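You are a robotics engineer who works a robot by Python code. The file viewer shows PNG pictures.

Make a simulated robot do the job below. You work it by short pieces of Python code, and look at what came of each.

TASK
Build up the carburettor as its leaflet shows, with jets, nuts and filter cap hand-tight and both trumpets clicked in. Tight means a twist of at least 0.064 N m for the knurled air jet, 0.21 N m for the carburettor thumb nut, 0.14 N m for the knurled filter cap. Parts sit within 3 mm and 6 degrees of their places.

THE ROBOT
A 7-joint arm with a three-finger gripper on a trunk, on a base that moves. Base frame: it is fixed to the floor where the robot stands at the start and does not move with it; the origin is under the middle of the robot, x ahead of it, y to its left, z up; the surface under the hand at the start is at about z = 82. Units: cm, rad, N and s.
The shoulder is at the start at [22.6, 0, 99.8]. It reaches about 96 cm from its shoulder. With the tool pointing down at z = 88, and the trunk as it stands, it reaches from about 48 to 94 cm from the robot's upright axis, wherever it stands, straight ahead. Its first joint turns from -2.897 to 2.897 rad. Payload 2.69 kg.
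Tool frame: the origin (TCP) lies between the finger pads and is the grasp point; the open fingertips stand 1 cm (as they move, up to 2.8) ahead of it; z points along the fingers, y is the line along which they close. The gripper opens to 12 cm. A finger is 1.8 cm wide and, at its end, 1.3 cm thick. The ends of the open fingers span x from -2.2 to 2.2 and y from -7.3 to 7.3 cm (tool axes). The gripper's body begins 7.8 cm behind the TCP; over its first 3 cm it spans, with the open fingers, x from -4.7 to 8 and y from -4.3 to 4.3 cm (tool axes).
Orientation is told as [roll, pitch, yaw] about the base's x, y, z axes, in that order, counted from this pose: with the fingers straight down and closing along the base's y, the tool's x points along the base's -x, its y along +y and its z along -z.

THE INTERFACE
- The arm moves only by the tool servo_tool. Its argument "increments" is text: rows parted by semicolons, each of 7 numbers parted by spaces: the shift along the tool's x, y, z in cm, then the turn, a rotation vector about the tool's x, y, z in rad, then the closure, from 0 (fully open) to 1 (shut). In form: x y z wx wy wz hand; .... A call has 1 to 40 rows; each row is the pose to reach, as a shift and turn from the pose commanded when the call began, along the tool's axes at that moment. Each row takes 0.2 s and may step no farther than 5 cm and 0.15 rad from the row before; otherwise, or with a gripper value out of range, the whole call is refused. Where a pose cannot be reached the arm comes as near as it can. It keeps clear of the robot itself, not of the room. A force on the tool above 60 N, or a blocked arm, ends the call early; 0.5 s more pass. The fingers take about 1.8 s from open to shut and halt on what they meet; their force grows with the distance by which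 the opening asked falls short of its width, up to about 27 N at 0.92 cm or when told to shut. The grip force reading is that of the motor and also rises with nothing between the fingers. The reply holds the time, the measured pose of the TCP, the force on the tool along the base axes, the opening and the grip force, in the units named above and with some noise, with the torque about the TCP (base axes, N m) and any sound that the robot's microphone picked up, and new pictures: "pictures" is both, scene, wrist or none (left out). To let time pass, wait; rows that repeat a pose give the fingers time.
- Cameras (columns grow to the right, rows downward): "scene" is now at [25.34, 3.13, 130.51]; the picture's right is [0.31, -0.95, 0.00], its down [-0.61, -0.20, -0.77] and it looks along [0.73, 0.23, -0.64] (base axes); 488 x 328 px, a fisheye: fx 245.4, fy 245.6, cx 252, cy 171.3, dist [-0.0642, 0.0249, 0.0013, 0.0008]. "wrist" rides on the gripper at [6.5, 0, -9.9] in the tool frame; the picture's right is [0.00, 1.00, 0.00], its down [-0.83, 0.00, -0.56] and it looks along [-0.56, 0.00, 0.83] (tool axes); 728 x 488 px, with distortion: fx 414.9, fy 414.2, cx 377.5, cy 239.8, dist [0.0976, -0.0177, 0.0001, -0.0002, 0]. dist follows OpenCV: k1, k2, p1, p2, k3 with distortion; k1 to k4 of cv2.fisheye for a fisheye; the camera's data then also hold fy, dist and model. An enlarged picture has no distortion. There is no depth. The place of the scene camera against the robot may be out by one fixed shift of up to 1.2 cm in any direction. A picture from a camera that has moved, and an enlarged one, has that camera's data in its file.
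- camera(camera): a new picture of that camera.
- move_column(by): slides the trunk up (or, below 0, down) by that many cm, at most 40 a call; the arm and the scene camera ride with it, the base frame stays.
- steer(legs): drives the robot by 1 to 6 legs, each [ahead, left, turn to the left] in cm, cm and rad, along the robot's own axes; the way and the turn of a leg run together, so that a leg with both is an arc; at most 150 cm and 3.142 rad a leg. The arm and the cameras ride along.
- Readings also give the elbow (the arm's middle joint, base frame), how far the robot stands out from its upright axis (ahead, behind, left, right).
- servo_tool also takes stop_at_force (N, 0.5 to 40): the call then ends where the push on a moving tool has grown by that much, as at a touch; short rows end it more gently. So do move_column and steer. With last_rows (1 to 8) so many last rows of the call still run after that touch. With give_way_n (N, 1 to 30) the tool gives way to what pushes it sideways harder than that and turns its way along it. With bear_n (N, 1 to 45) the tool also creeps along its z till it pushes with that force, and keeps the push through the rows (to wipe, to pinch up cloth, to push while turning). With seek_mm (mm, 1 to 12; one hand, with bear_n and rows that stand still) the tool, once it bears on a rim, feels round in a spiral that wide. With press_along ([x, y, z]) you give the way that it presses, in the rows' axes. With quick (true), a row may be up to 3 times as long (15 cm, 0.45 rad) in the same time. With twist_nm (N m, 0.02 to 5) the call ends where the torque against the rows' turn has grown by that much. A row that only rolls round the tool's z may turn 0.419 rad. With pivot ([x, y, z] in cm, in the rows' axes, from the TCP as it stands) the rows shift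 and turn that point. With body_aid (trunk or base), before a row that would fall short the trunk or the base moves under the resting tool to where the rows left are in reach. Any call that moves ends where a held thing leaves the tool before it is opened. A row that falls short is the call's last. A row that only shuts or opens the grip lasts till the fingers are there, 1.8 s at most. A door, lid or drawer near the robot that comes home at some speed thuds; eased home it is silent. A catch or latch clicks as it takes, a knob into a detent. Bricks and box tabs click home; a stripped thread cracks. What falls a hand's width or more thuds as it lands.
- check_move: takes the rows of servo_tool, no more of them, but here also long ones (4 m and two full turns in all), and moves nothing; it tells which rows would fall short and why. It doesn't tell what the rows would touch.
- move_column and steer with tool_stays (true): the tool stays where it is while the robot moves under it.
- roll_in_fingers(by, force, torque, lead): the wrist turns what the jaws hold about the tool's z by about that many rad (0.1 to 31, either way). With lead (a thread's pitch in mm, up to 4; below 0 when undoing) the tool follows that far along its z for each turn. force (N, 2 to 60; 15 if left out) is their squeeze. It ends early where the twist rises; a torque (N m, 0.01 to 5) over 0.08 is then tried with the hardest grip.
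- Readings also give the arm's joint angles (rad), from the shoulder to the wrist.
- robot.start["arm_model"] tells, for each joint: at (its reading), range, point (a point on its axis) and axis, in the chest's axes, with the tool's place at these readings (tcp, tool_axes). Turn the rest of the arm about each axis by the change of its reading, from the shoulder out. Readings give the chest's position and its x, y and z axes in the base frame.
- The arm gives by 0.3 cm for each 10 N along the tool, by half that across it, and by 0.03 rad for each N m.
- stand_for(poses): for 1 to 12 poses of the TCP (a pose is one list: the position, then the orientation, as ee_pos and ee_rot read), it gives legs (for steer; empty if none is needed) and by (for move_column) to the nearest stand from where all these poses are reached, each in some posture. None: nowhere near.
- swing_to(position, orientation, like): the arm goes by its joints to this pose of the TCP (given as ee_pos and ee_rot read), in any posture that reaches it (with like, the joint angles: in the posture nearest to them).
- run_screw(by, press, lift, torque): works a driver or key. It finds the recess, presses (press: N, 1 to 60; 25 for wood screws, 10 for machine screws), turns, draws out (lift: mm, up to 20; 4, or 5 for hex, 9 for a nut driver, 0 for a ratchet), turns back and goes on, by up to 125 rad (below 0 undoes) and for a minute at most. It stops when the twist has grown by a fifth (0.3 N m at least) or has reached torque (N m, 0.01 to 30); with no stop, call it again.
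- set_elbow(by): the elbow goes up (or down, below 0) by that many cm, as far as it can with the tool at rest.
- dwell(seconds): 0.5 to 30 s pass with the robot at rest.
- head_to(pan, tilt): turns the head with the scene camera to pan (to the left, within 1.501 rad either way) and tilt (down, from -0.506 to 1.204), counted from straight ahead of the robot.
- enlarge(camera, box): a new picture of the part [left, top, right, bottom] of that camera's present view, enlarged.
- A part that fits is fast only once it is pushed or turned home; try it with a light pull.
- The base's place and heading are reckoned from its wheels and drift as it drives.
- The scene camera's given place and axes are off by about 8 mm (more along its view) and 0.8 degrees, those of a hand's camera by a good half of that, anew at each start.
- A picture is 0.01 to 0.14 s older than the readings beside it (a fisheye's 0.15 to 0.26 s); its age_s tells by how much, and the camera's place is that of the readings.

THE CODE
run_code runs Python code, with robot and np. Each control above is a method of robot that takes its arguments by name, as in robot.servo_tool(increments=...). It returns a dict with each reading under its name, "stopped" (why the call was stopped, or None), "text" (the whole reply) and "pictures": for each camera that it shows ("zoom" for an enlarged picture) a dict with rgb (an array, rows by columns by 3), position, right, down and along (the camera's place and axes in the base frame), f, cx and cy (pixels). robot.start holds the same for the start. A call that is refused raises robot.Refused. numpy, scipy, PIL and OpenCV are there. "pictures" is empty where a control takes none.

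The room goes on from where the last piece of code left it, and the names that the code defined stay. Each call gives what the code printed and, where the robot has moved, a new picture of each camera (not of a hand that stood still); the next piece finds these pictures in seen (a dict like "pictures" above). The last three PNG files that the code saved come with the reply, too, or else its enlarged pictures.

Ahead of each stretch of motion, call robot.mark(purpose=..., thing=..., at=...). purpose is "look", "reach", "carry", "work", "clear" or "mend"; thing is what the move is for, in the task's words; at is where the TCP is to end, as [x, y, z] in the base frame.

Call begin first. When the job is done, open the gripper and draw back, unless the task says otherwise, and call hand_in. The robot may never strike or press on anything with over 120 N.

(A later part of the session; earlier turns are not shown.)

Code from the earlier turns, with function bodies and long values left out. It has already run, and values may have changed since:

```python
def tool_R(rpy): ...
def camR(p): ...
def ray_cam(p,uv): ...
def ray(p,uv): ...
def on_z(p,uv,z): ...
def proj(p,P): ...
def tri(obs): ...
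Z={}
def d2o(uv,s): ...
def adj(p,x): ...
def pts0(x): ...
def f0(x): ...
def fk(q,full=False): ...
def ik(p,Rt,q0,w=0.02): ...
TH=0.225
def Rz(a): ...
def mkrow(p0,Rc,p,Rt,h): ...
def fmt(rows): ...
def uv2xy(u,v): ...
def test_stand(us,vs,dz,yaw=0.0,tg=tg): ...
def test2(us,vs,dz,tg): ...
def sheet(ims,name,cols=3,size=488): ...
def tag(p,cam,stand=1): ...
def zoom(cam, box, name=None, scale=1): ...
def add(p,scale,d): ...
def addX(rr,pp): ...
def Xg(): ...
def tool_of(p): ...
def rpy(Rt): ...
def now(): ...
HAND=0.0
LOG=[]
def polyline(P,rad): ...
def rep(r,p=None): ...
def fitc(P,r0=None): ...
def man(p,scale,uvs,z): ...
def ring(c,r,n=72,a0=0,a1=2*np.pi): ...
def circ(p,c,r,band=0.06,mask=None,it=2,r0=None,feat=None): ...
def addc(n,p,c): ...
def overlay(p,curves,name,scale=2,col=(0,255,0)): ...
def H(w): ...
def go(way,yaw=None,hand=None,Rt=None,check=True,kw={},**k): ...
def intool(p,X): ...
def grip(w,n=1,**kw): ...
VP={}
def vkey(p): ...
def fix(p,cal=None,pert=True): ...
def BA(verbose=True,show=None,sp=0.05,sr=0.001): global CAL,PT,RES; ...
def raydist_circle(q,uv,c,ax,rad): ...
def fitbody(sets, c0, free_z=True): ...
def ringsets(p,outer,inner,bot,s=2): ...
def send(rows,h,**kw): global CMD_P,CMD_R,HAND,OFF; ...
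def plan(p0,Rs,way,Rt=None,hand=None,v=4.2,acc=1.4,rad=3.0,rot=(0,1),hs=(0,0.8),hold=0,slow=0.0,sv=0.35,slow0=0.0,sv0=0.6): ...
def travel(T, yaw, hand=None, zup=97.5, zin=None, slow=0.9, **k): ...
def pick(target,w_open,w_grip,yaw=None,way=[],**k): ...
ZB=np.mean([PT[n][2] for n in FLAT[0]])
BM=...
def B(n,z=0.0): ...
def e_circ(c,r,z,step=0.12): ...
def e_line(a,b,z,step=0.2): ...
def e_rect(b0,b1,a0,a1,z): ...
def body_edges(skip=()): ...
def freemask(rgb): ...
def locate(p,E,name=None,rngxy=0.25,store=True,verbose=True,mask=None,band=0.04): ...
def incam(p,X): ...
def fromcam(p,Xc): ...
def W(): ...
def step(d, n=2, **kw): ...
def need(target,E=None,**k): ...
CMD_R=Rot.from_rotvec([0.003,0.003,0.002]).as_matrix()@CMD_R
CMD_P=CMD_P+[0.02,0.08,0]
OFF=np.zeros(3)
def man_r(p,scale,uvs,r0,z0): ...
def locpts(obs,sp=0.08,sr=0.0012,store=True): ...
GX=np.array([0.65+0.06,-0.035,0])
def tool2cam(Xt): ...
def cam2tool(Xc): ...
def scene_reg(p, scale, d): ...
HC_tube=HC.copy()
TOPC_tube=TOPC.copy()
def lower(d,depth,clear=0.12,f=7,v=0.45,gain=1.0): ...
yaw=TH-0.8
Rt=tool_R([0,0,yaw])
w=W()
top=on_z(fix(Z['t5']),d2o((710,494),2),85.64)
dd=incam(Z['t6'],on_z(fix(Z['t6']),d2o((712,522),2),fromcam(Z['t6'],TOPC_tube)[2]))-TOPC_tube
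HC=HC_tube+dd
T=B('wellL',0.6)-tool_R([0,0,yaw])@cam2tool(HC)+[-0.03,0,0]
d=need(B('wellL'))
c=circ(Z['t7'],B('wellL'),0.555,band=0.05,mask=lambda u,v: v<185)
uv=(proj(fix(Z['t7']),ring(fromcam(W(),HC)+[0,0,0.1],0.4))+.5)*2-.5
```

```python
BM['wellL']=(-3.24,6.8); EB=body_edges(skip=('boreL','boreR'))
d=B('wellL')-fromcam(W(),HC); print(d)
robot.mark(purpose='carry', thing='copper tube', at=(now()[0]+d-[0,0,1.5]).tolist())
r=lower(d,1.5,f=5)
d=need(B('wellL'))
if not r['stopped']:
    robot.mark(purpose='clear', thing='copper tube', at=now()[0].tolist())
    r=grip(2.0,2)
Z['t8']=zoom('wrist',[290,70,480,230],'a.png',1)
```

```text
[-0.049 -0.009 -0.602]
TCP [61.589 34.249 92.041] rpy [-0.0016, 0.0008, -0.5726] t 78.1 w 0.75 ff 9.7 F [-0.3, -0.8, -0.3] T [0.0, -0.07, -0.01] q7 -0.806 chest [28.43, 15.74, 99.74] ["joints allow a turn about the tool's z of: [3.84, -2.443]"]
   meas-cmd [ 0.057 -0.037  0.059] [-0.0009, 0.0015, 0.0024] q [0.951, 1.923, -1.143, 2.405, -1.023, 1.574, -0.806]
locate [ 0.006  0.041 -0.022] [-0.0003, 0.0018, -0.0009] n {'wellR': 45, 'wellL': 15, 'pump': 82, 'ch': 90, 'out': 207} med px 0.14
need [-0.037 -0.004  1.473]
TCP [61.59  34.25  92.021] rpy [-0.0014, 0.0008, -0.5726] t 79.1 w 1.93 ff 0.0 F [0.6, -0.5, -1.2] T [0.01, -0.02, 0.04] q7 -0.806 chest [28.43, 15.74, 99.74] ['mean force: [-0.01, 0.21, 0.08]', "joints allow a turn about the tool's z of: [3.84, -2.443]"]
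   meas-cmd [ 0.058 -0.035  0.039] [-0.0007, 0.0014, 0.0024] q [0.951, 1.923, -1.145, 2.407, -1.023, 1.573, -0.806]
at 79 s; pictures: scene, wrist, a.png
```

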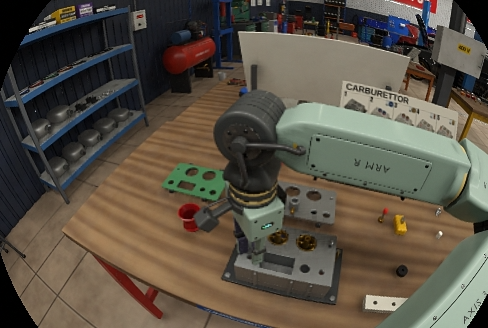

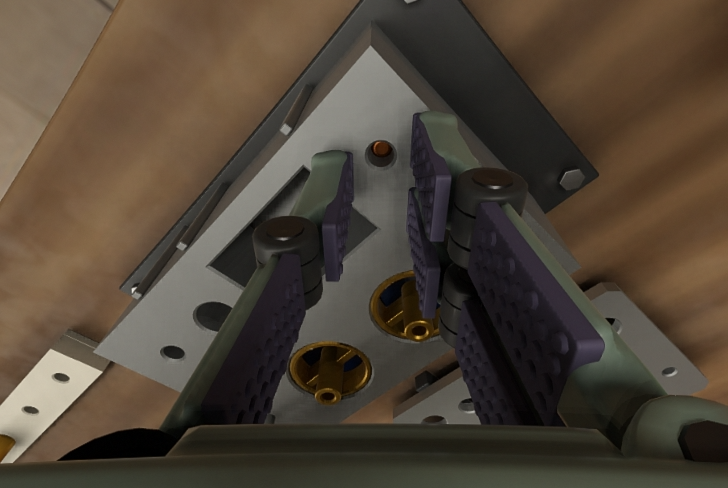

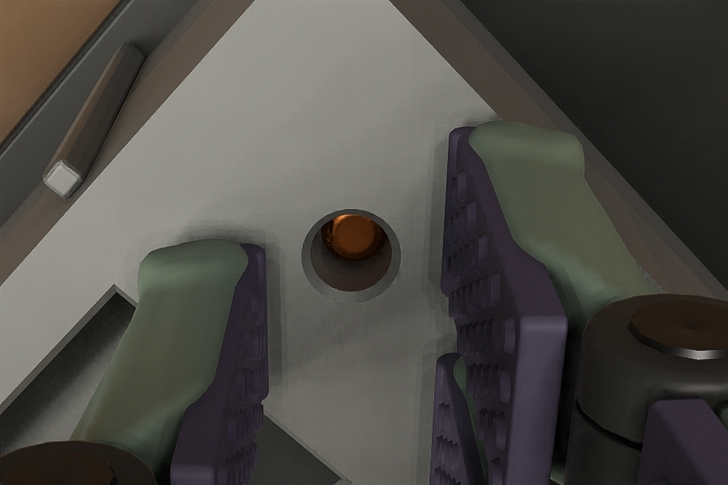

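```python
def chk(poses):
    rows=[mkrow(CMD_P,CMD_R,p,tool_R([0,0,y]),HAND) for p,y in poses]
    return robot.check_move(increments=fmt(rows))['text']
for n in ('wellR','wellL'):
    for y0 in (TH+0.3,TH-0.3):
        print(n,round(y0-TH,1),chk([(B(n,5),TH-0.8),(B(n,5),y0)]+[(B(n,3.8),y0-0.3*i) for i in range(0,10)]))
VX=np.array([0.06,0.07,0])
yaw=TH-0.8; Rt=tool_R([0,0,yaw]); T=np.r_[PT['jet1'][:2],89.3]-Rt@VX+[-0.08,-0.03,0]
robot.mark(purpose='reach', thing='knurled air jet', at=T.tolist())
r=travel(T,yaw,H(2.8),zup=95,zin=94.5,rad=2)
Z['j1']=zoom('wrist',[290,70,480,230],'a.png',2)
```

```text
wellR 0.3 every row is in reach
wellR -0.3 every row is in reach
wellL 0.3 every row is in reach
wellL -0.3 every row is in reach
TCP [66.982 -1.093 89.207] rpy [-0.0023, 0.003, -0.5739] t 82.4 w 2.74 ff 0.1 F [0.3, -0.3, 0.0] T [0.0, 0.01, -0.04] q7 -2.016 chest [28.44, 15.74, 99.82] ["joints allow a turn about the tool's z of: [0.873, -1.047]"]
   meas-cmd [ 0.045 -0.027 -0.093] [-0.0003, 0.0038, 0.0011] q [1.993, 1.775, -1.267, 2.269, -1.213, 1.667, -2.016]
at 82 s; pictures: scene, wrist, a.png
```

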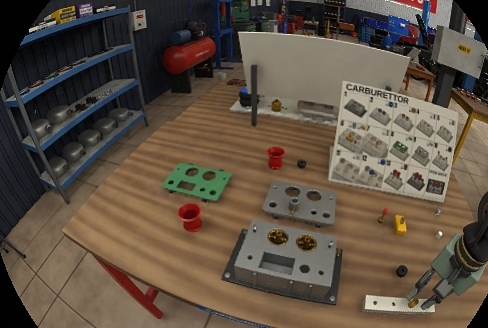

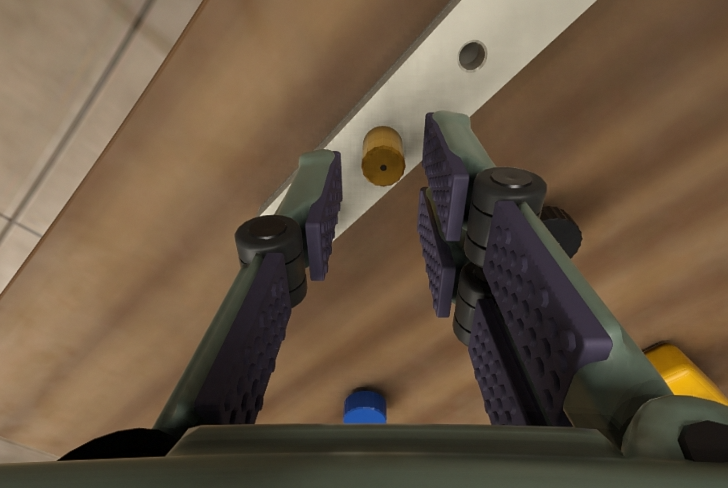

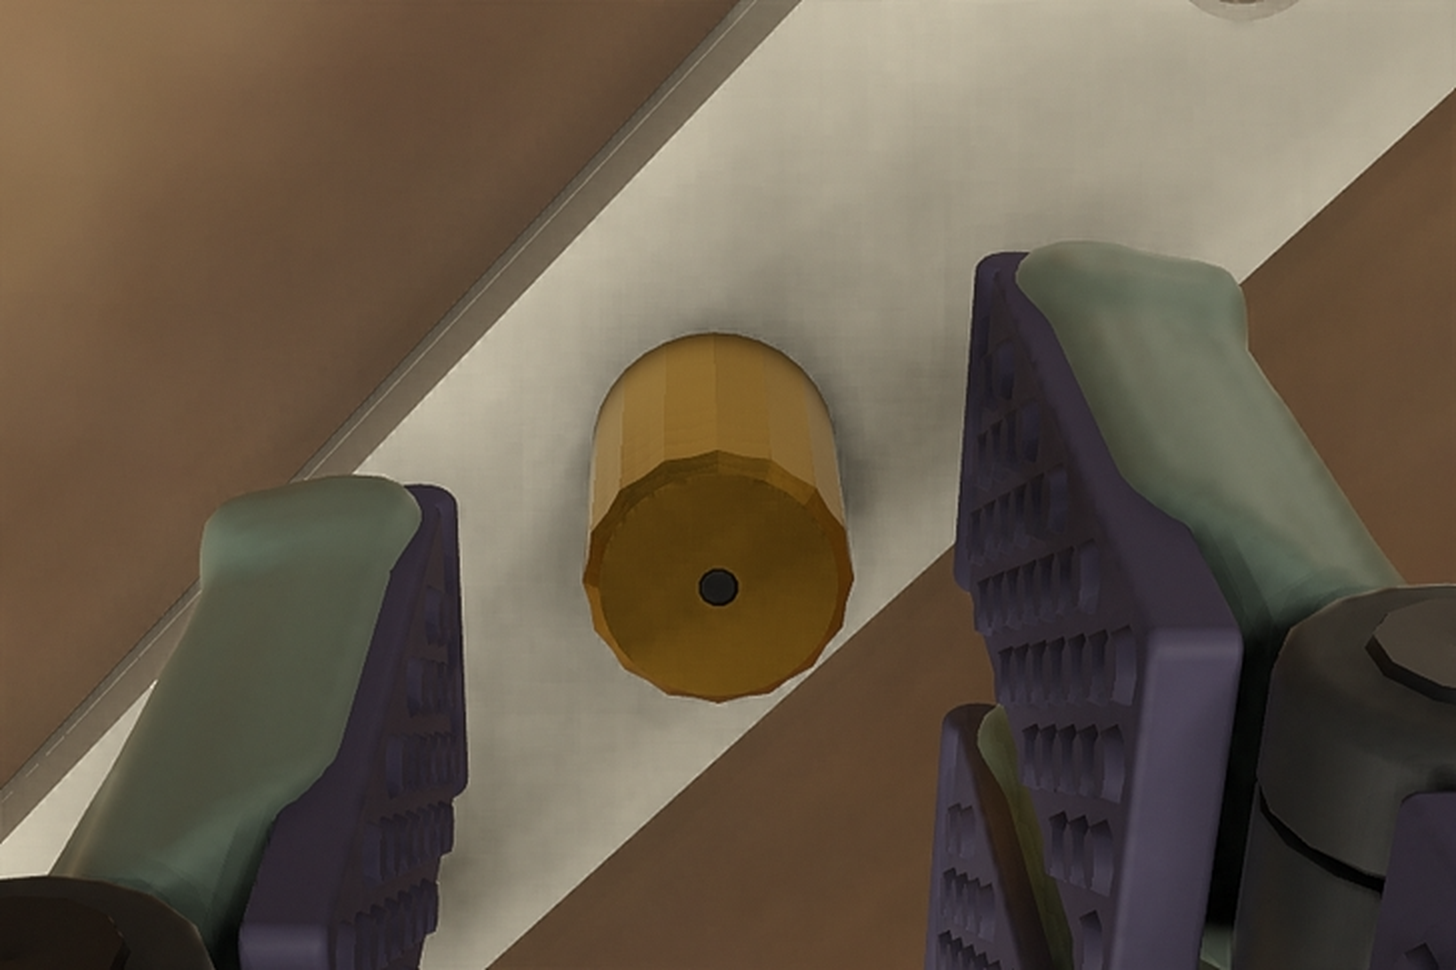

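```python
w=W(); VP[vkey(w)]=np.r_[-0.7*OFF+0.7*np.array([-0.05,-0.03,0]),0,0,0]
top=on_z(fix(Z['j1']),d2o((719,587),2),85.9); print(top,man(Z['j1'],2,[(583,580),(854,580),(719,451),(719,703)],85.8))
for zz in (83.75,83.9,84.05):
    uv=(proj(fix(Z['j1']),ring(np.r_[top[:2],zz],0.8))+.5)*2-.5; print(zz,uv[uv[:,1].argmin()])
d=top-fromcam(w,tool2cam(VX+[0,0,1.45])); print(d)
robot.mark(purpose='reach', thing='knurled air jet', at=(now()[0]+d).tolist())
r=pick(CMD_P+d,2.5,0.9,v=1.0)
Z['j2']=zoom('wrist',[290,90,480,250],'a.png',2)
```

```text
[66.766 -0.959 85.9  ] (array([66.769, -0.962, 85.8  ]), np.float64(0.7903342726151886), np.float64(0.0012511705781058646))
83.75 [716.398 332.295]
83.9 [716.742 339.959]
84.05 [717.091 347.744]
[-0.131  0.044 -1.922]
TCP [66.72  -0.996 87.325] rpy [-0.0047, -0.0012, -0.5722] t 84.5 w 1.56 ff 15.1 F [0.2, -0.2, 0.2] T [-0.02, 0.02, 0.02] q7 -2.007 chest [28.43, 15.74, 99.82] ['mean force: [0.23, 0.26, -0.37]', "joints allow a turn about the tool's z of: [1.047, -1.047]"]
   meas-cmd [-0.086  0.025 -0.053] [-0.0046, 0.0015, 0.0028] q [2.0, 1.754, -1.307, 2.299, -1.26, 1.644, -2.007]
at 85 s; pictures: scene, wrist, a.png
```

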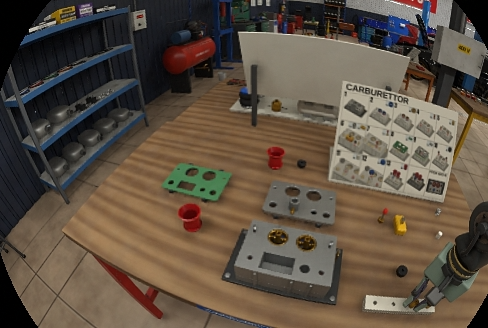

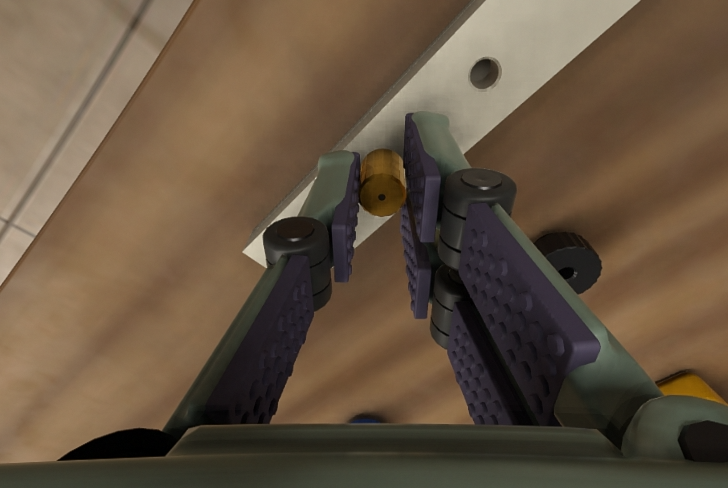

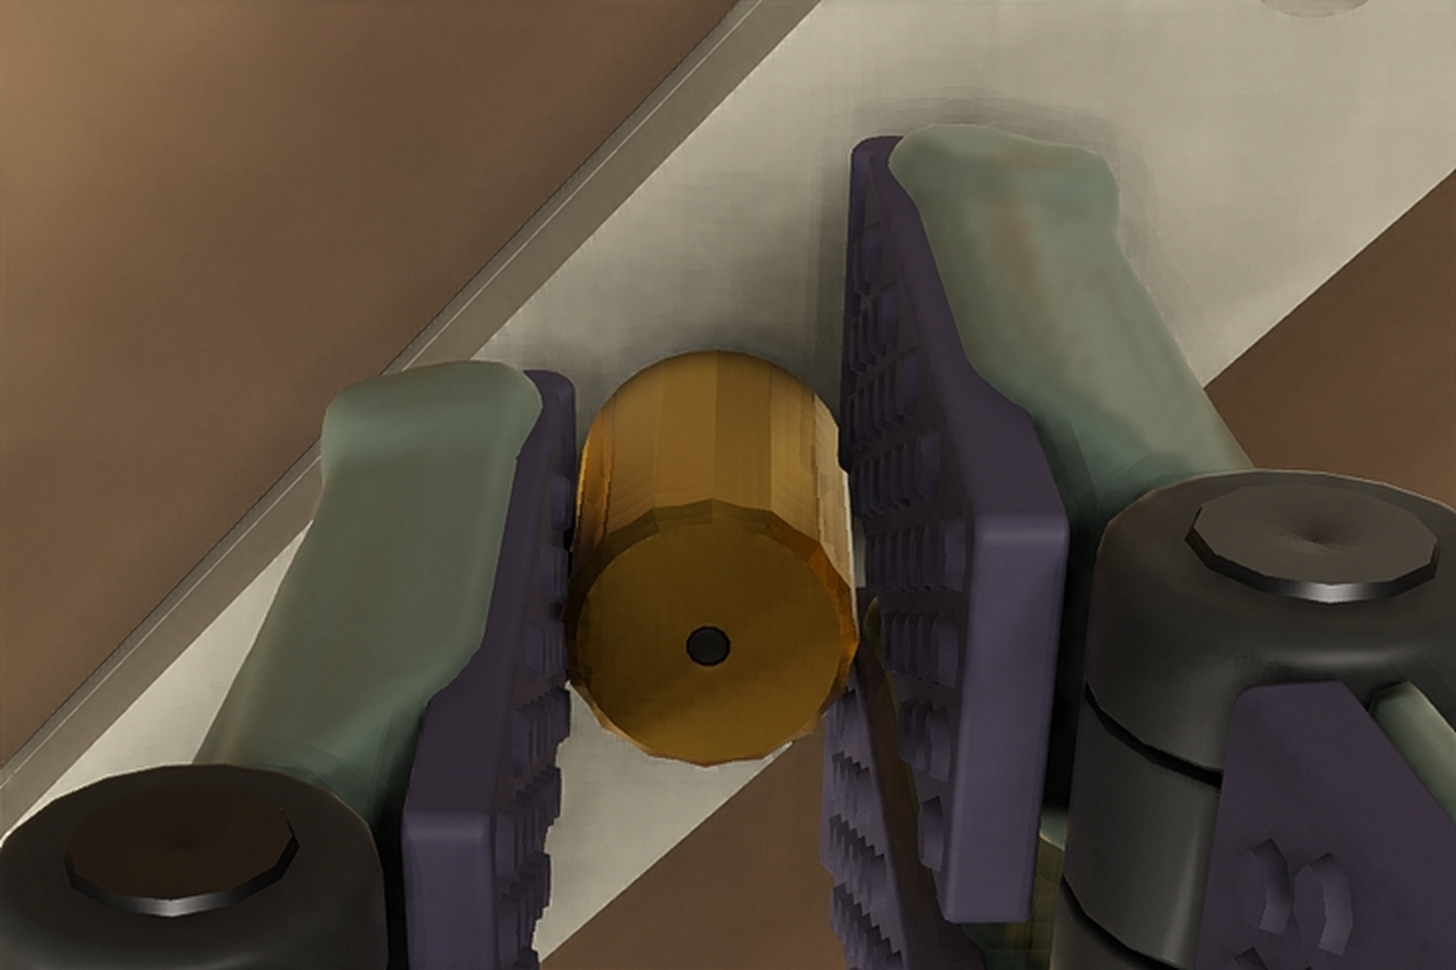

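```python
w=W(); VP[vkey(w)]=np.r_[-0.7*OFF+0.7*np.array([-0.05,-0.03,0]),0,0,0]
top=on_z(fix(Z['j2']),d2o((708,647),2),85.9); TOPC=incam(Z['j2'],top); AXC=camR(fix(Z['j2'])).T@np.array([0,0,-1.]); print(cam2tool(TOPC),man(Z['j2'],2,[(567,637),(859,637),(712,499),(708,767)],85.8))
HC=TOPC+2.17*AXC
yaw=TH-0.3; T=B('wellL',1.5)-tool_R([0,0,yaw])@cam2tool(HC)
OFF0=np.array([0.0,-0.02,0.0])
robot.mark(purpose='carry', thing='knurled air jet', at=T.tolist())
r=travel(T,yaw,zup=96.8,zin=97,slow0=1.0,sv0=0.7,rad=2)
d=need(B('wellL'))
Z['j3']=zoom('wrist',[290,90,480,250],'a.png',2)
Z['sj3']=zoom('scene',[222,222,277,277],'b.png',2)
```

```text
[ 0.006 -0.047  1.462] (array([66.723, -1.053, 85.8  ]), np.float64(0.7821547788113341), np.float64(0.010879809935465112))
TCP [60.823 34.71  93.976] rpy [-0.0051, 0.0016, -0.0741] t 88.3 w 1.56 ff 13.9 F [0.2, 1.0, 0.2] T [0.0, -0.01, 0.02] q7 -1.292 chest [28.44, 15.74, 99.76] ["joints allow a turn about the tool's z of: [4.363, -1.92]"]
   meas-cmd [-0.065  0.028 -0.073] [-0.005, 0.002, 0.0009] q [0.935, 1.948, -1.091, 2.379, -0.969, 1.606, -1.292]
locate [0.132 0.006 0.097] [-0.002, -0.0003, -0.0007] n {'wellR': 43, 'wellL': 21, 'pump': 74, 'ch': 89, 'out': 188} med px 0.14
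need [-0.064 -0.004 -1.526]
at 88 s; pictures: scene, wrist, a.png, b.png
```

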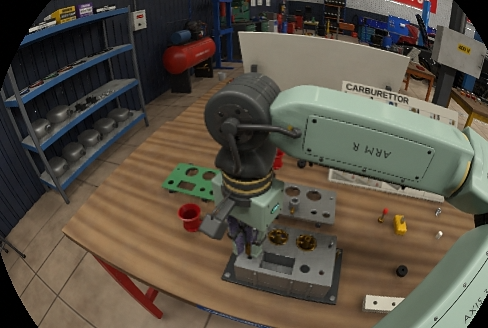

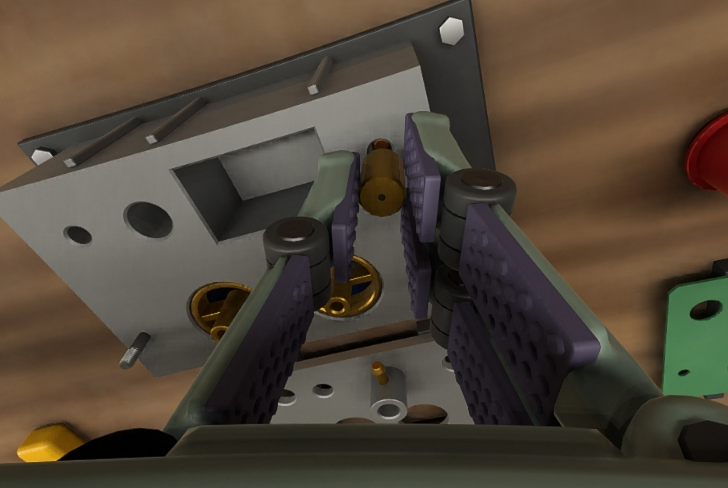

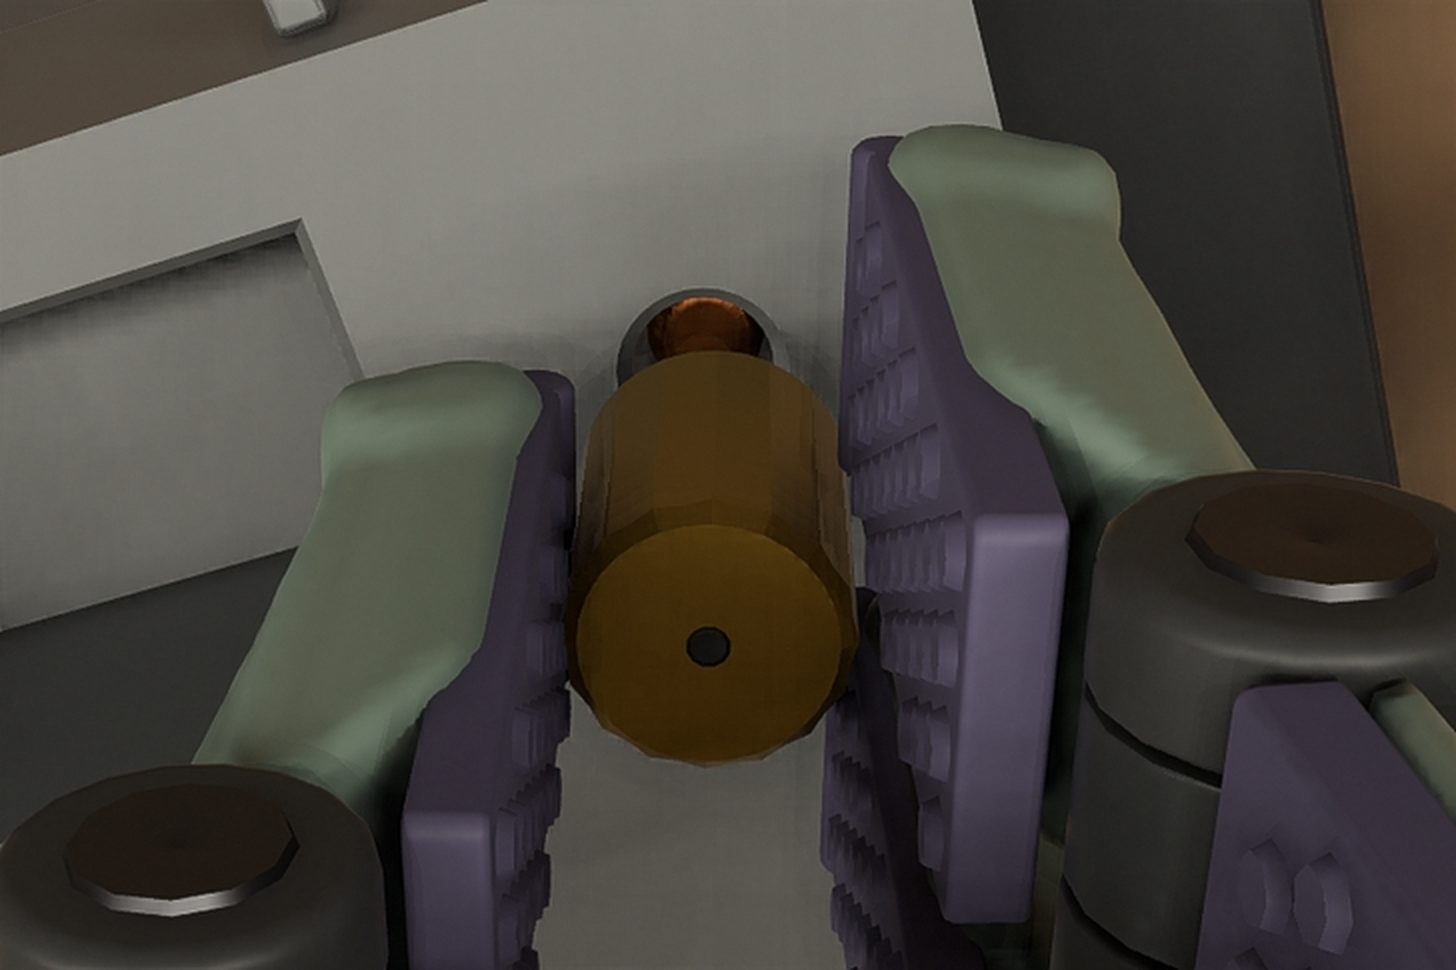

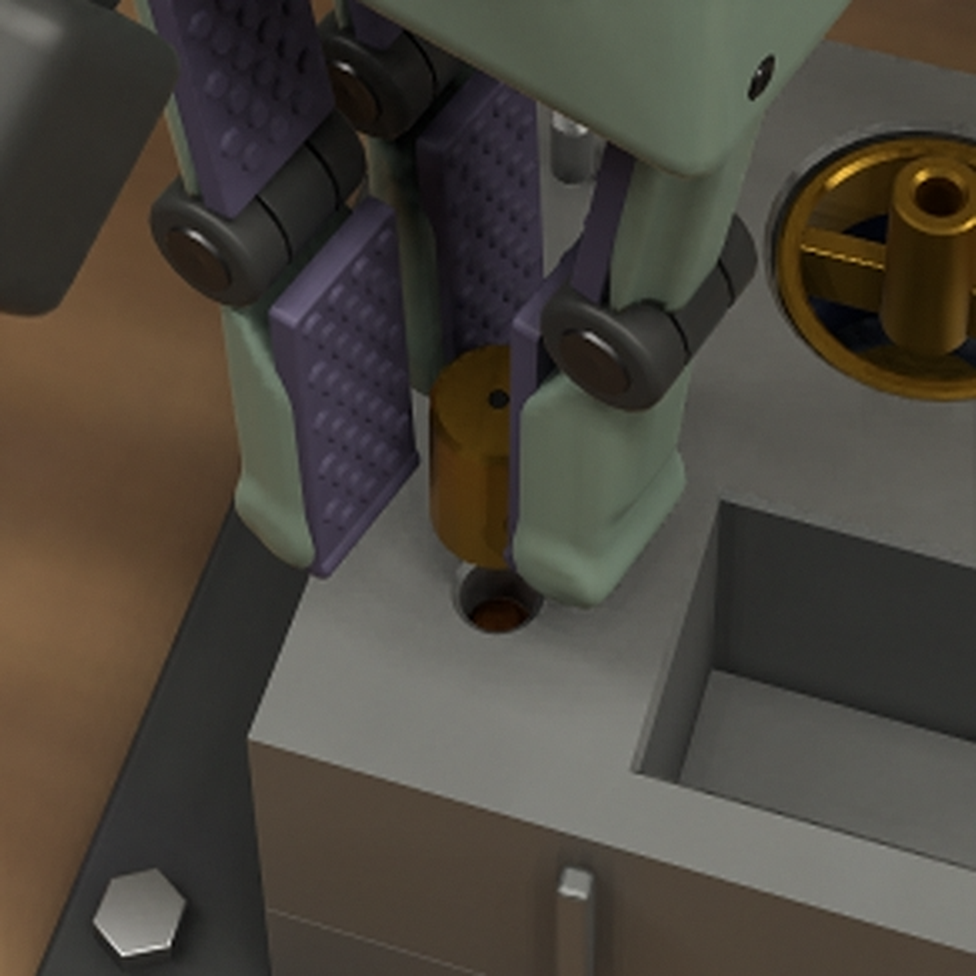

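```python
robot.mark(purpose='carry', thing='knurled air jet', at=(now()[0]+d+[0,0,0.4]).tolist())
l=np.array([d[0],d[1],0])
r=go([CMD_P+l+[0,0,-0.4],CMD_P+l+[0,0,d[2]-0.05]],v=0.2,acc=0.3,rad=0.03,kw=dict(stop_at_force=4))
d=need(B('wellL'))
Z['j4']=zoom('wrist',[290,90,480,250],'a.png',2)
```

```text
TCP [60.844 34.715 92.954] rpy [-0.0047, 0.0005, -0.0753] t 90.4 w 1.56 ff 14.1 F [0.5, 0.0, 0.0] T [-0.01, 0.03, 0.02] STOPPED: stopped in row 8: the force on the tool changed by as much as was asked; the commanded pose now lies on the row's line, as far along as the tool got q7 -1.283 chest [28.43, 15.74, 99.76] ["joints allow a turn about the tool's z of: [4.363, -1.92]", "stopped in row 8: the force on the tool changed by as much as was asked; the commanded pose now lies on the row's line, as far along as the tool got"]
   meas-cmd [ 0.02   0.037 -0.073] [-0.0047, 0.0008, -0.0003] q [0.934, 1.937, -1.115, 2.4, -0.993, 1.588, -1.283]
locate [ 0.031 -0.045  0.023] [-0.0013, 0.0001, 0.0001] n {'wellR': 48, 'wellL': 12, 'pump': 83, 'ch': 92, 'out': 178} med px 0.15
need [ 0.018  0.027 -0.427]
at 90 s; pictures: scene, wrist, a.png
```

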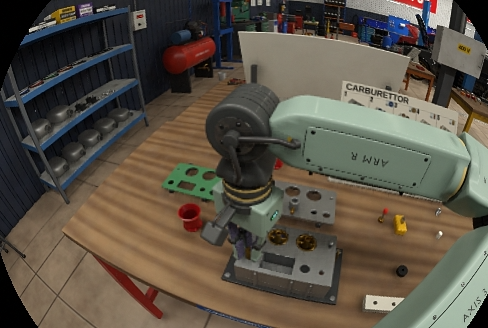

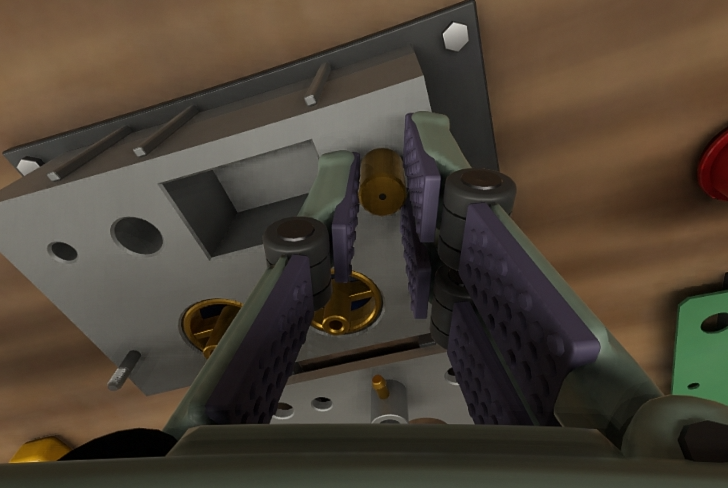

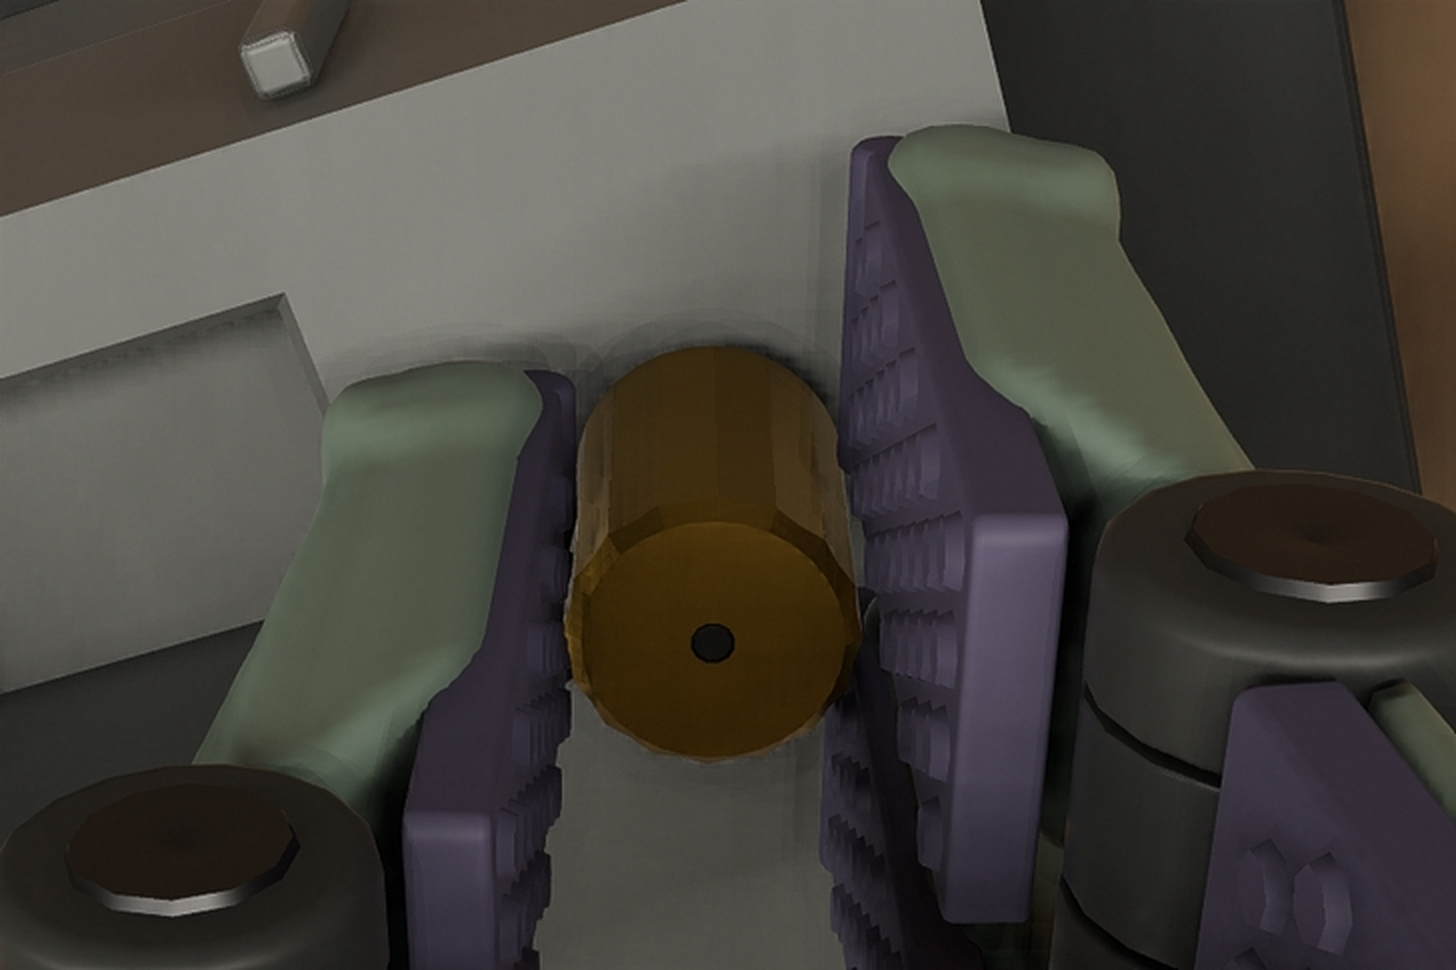

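```python
def roll(**kw):
    global CMD_P,CMD_R,HAND,OFF
    r=robot.roll_in_fingers(**kw)
    w=tag(robot.camera(camera='wrist')['pictures']['wrist'],'wrist'); LOG.append((r,w)); rep(r)
    p,Rt=tool_of(w); CMD_P=np.array([CMD_P[0],CMD_P[1],p[2]-OFF[2]]); dy=rpy(Rt)[2]-rpy(CMD_R)[2]; CMD_R=Rz(dy)@CMD_R; HAND=H(r['gripper_width'])
    print('   meas-cmd',p-CMD_P,{k:v for k,v in r.items() if k not in ('text','pictures','stopped','time_s','ee_pos','ee_rot','contact_force','ft_torque','gripper_width','finger_force','elbow','stands out','chest axes','chest position','head pan, tilt','robot x, y, heading','trunk travel left (down, up)')})
    return r
robot.mark(purpose='work', thing='knurled air jet', at=(now()[0]-[0,0,0.4]).tolist())
r=roll(by=6.3,force=15,torque=0.09,lead=1.0)
locate(W(),EB)
Z['j5']=zoom('wrist',[290,90,480,250],'a.png',2)
```

```text
TCP [60.649 34.734 92.865] rpy [-0.0078, 0.0109, 3.0716] t 114.9 w 2.34 ff 0.0 F [-0.4, 0.4, -0.3] T [-0.01, 0.0, 0.02] q7 1.765 chest [28.44, 15.74, 99.78] ['mean force: [0.07, 0.18, -0.22]', 'fingers rolled: 6.301', 'strokes: 3']
   meas-cmd [-0.175  0.055 -0.073] {'mean force': [0.07, 0.18, -0.22], 'joint angles': [1.016, 2.08, -1.141, 2.409, -0.939, 1.447, 1.765], 'fingers rolled': 6.301, 'strokes': 3}
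locate [ 0.005 -0.163  0.044] [0.0029, -0.0052, 0.0008] n {'wellL': 21, 'pump': 53, 'ch': 133, 'out': 68} med px 0.22
at 115 s; pictures: scene, wrist, a.png
```

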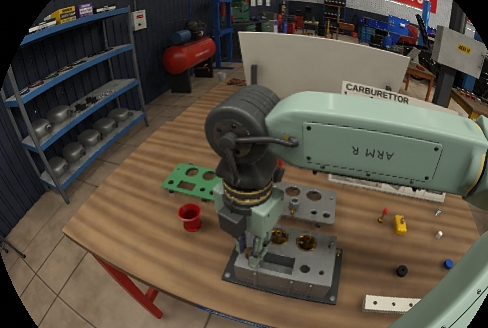

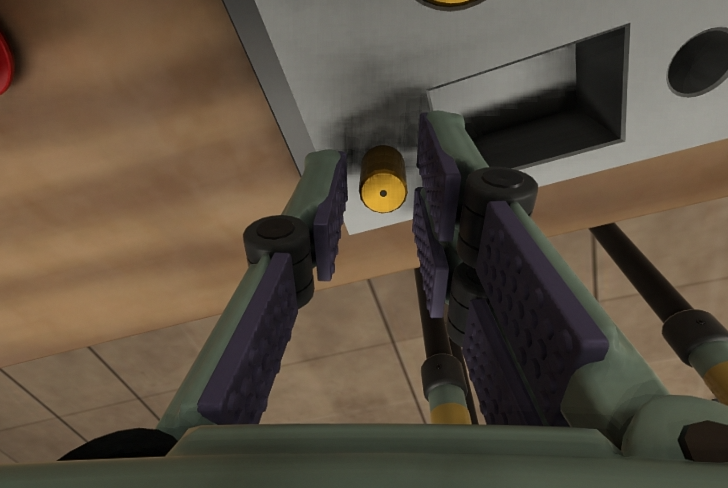

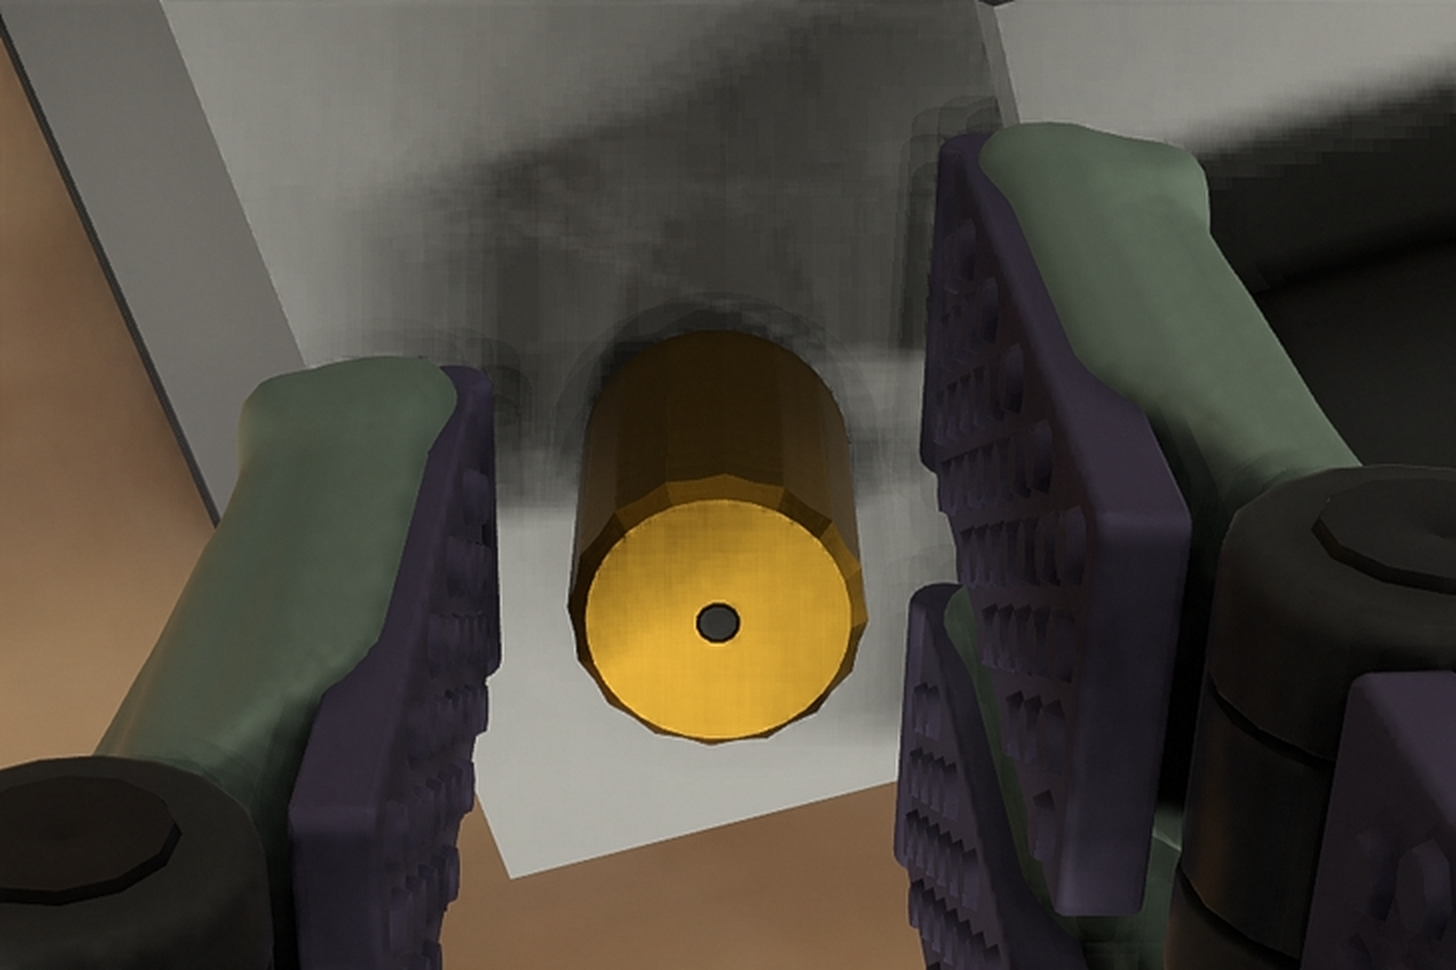

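```python
def axis_height(p,scale,uv,c):
    q=fix(p); d=ray(q,d2o(uv,scale))[0]; o=q['position']; t=((c[:2]-o[:2])@d[:2])/(d[:2]@d[:2]); P=o+t*d; return P[2],P[:2]-c[:2]
print('before',axis_height(Z['j4'],2,(713,643),B('wellL')),'after',axis_height(Z['j5'],2,(718,622),B('wellL')),'face',ZB)
Z['sj5']=zoom('scene',[222,222,277,277],'b.png',2)
print(cam2tool(incam(Z['j5'],B('wellL',2.4))))
```

```text
before (np.float64(91.44549888205886), array([0.   , 0.002])) after (np.float64(91.39637827414087), array([-0.001, -0.027])) face 88.91729817655612
[ 0.14  -0.024  1.564]
at 115 s; pictures: b.png
```

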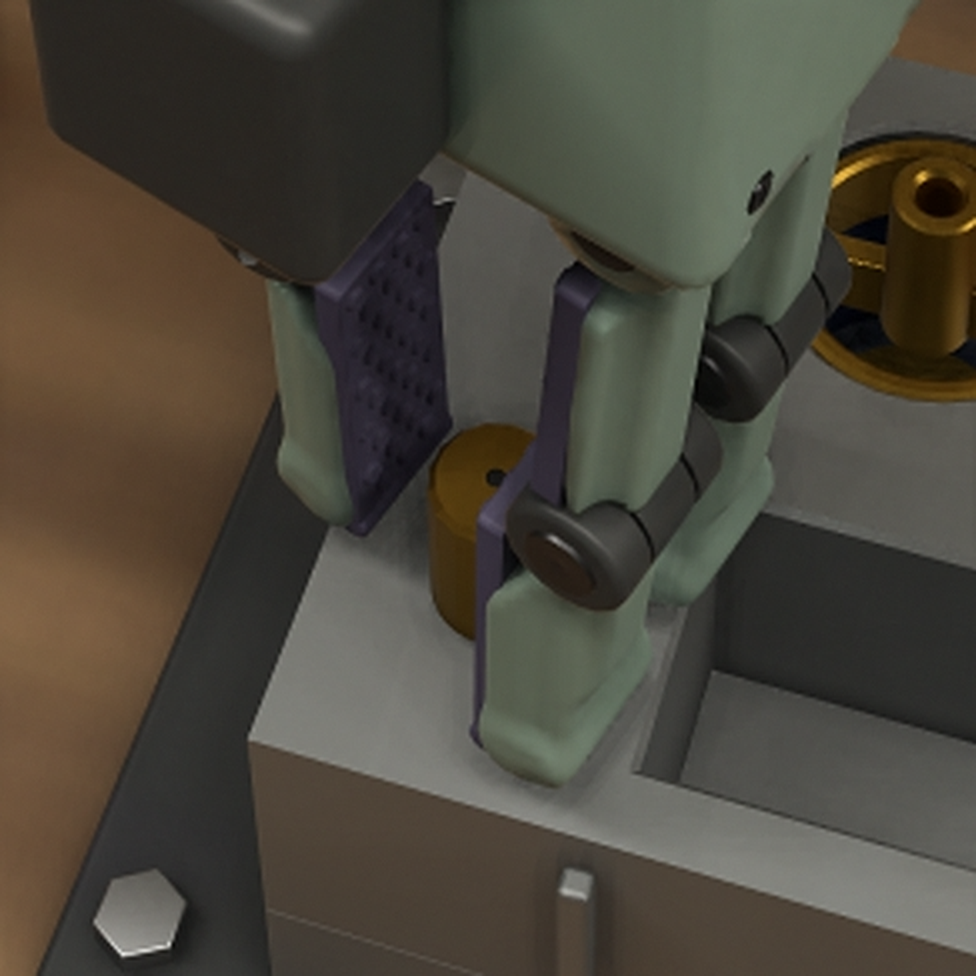

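```python
def scene_h(p,scale,uv,c,ref):
    q=scene_reg(p,scale,ref); d=ray(q,d2o(uv,scale))[0]; o=q['position']; t=((c[:2]-o[:2])@d[:2])/(d[:2]@d[:2]); P=o+t*d; return P[2],P[:2]-c[:2]
refL=[(B((-5.85,9)),(248,739)),(B((-4.93,4.68)),(633,772))]
print(scene_h(Z['sj3'],2,(499,399),B('wellL'),refL),scene_h(Z['sj5'],2,(495,478),B('wellL'),refL))
r=roll(by=25,force=15,torque=0.09,lead=1.0)
locate(W(),EB)
Z['j6']=zoom('wrist',[290,90,480,250],'a.png',2)
Z['sj6']=zoom('scene',[222,222,277,277],'b.png',2)
print(r['text'])
```

```text
scene shift px [1.012 1.066]
scene shift px [0.996 0.617]
(np.float64(92.88953233941974), array([ 0.014, -0.022])) (np.float64(91.32115261317688), array([-0.018,  0.028]))
TCP [60.821 34.605 92.639] rpy [0.0023, -0.0093, -0.0592] t 179.6 w 2.23 ff 0.1 F [0.4, 0.2, -1.0] T [0.01, -0.01, 0.01] STOPPED: the twist at the wrist rose to the torque asked for q7 -1.091 chest [28.43, 15.74, 99.73] ['mean force: [0.17, 0.35, 0.13]', 'fingers rolled: 12.2', 'strokes: 7', 'stopped: the twist at the wrist rose to the torque asked for']
   meas-cmd [-0.003 -0.074 -0.073] {'mean force': [0.17, 0.35, 0.13], 'joint angles': [0.728, 1.559, -0.99, 2.41, -1.133, 1.955, -1.091], 'fingers rolled': 12.2, 'strokes': 7}
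locate [ 0.161  0.    -0.015] [-0.0003, 0.0021, 0.0001] n {'wellR': 46, 'wellL': 8, 'pump': 87, 'ch': 100, 'out': 179} med px 0.15
time_s: 179.6
ee_pos: [60.77, 34.69, 92.64]
ee_rot: [0.005, -0.006, -0.058]
contact_force: [0.4, 0.2, -1.0]
mean force: [0.17, 0.35, 0.13]
ft_torque: [0.01, -0.01, 0.01]
gripper_width: 2.23
finger_force: 0.1
joint angles: [0.728, 1.559, -0.99, 2.41, -1.133, 1.955, -1.091]
elbow: [71.26, 3.27, 101.28]
trunk travel left (down, up): [-57.4, 3.9]
robot x, y, heading: [16.29, 12.68, 0.225]
stands out: [58.6, 30.6, 30.6, 30.6]
chest position: [28.43, 15.74, 99.73]
chest axes: [[0.9741, 0.226, 0.0], [-0.226, 0.9741, 0.0], [0.0, 0.0, 1.0]]
head pan, tilt: [0.311, 0.695]
fingers rolled: 12.2
strokes: 7
stopped: the twist at the wrist rose to the torque asked for
at 180 s; pictures: scene, wrist, a.png, b.png
```

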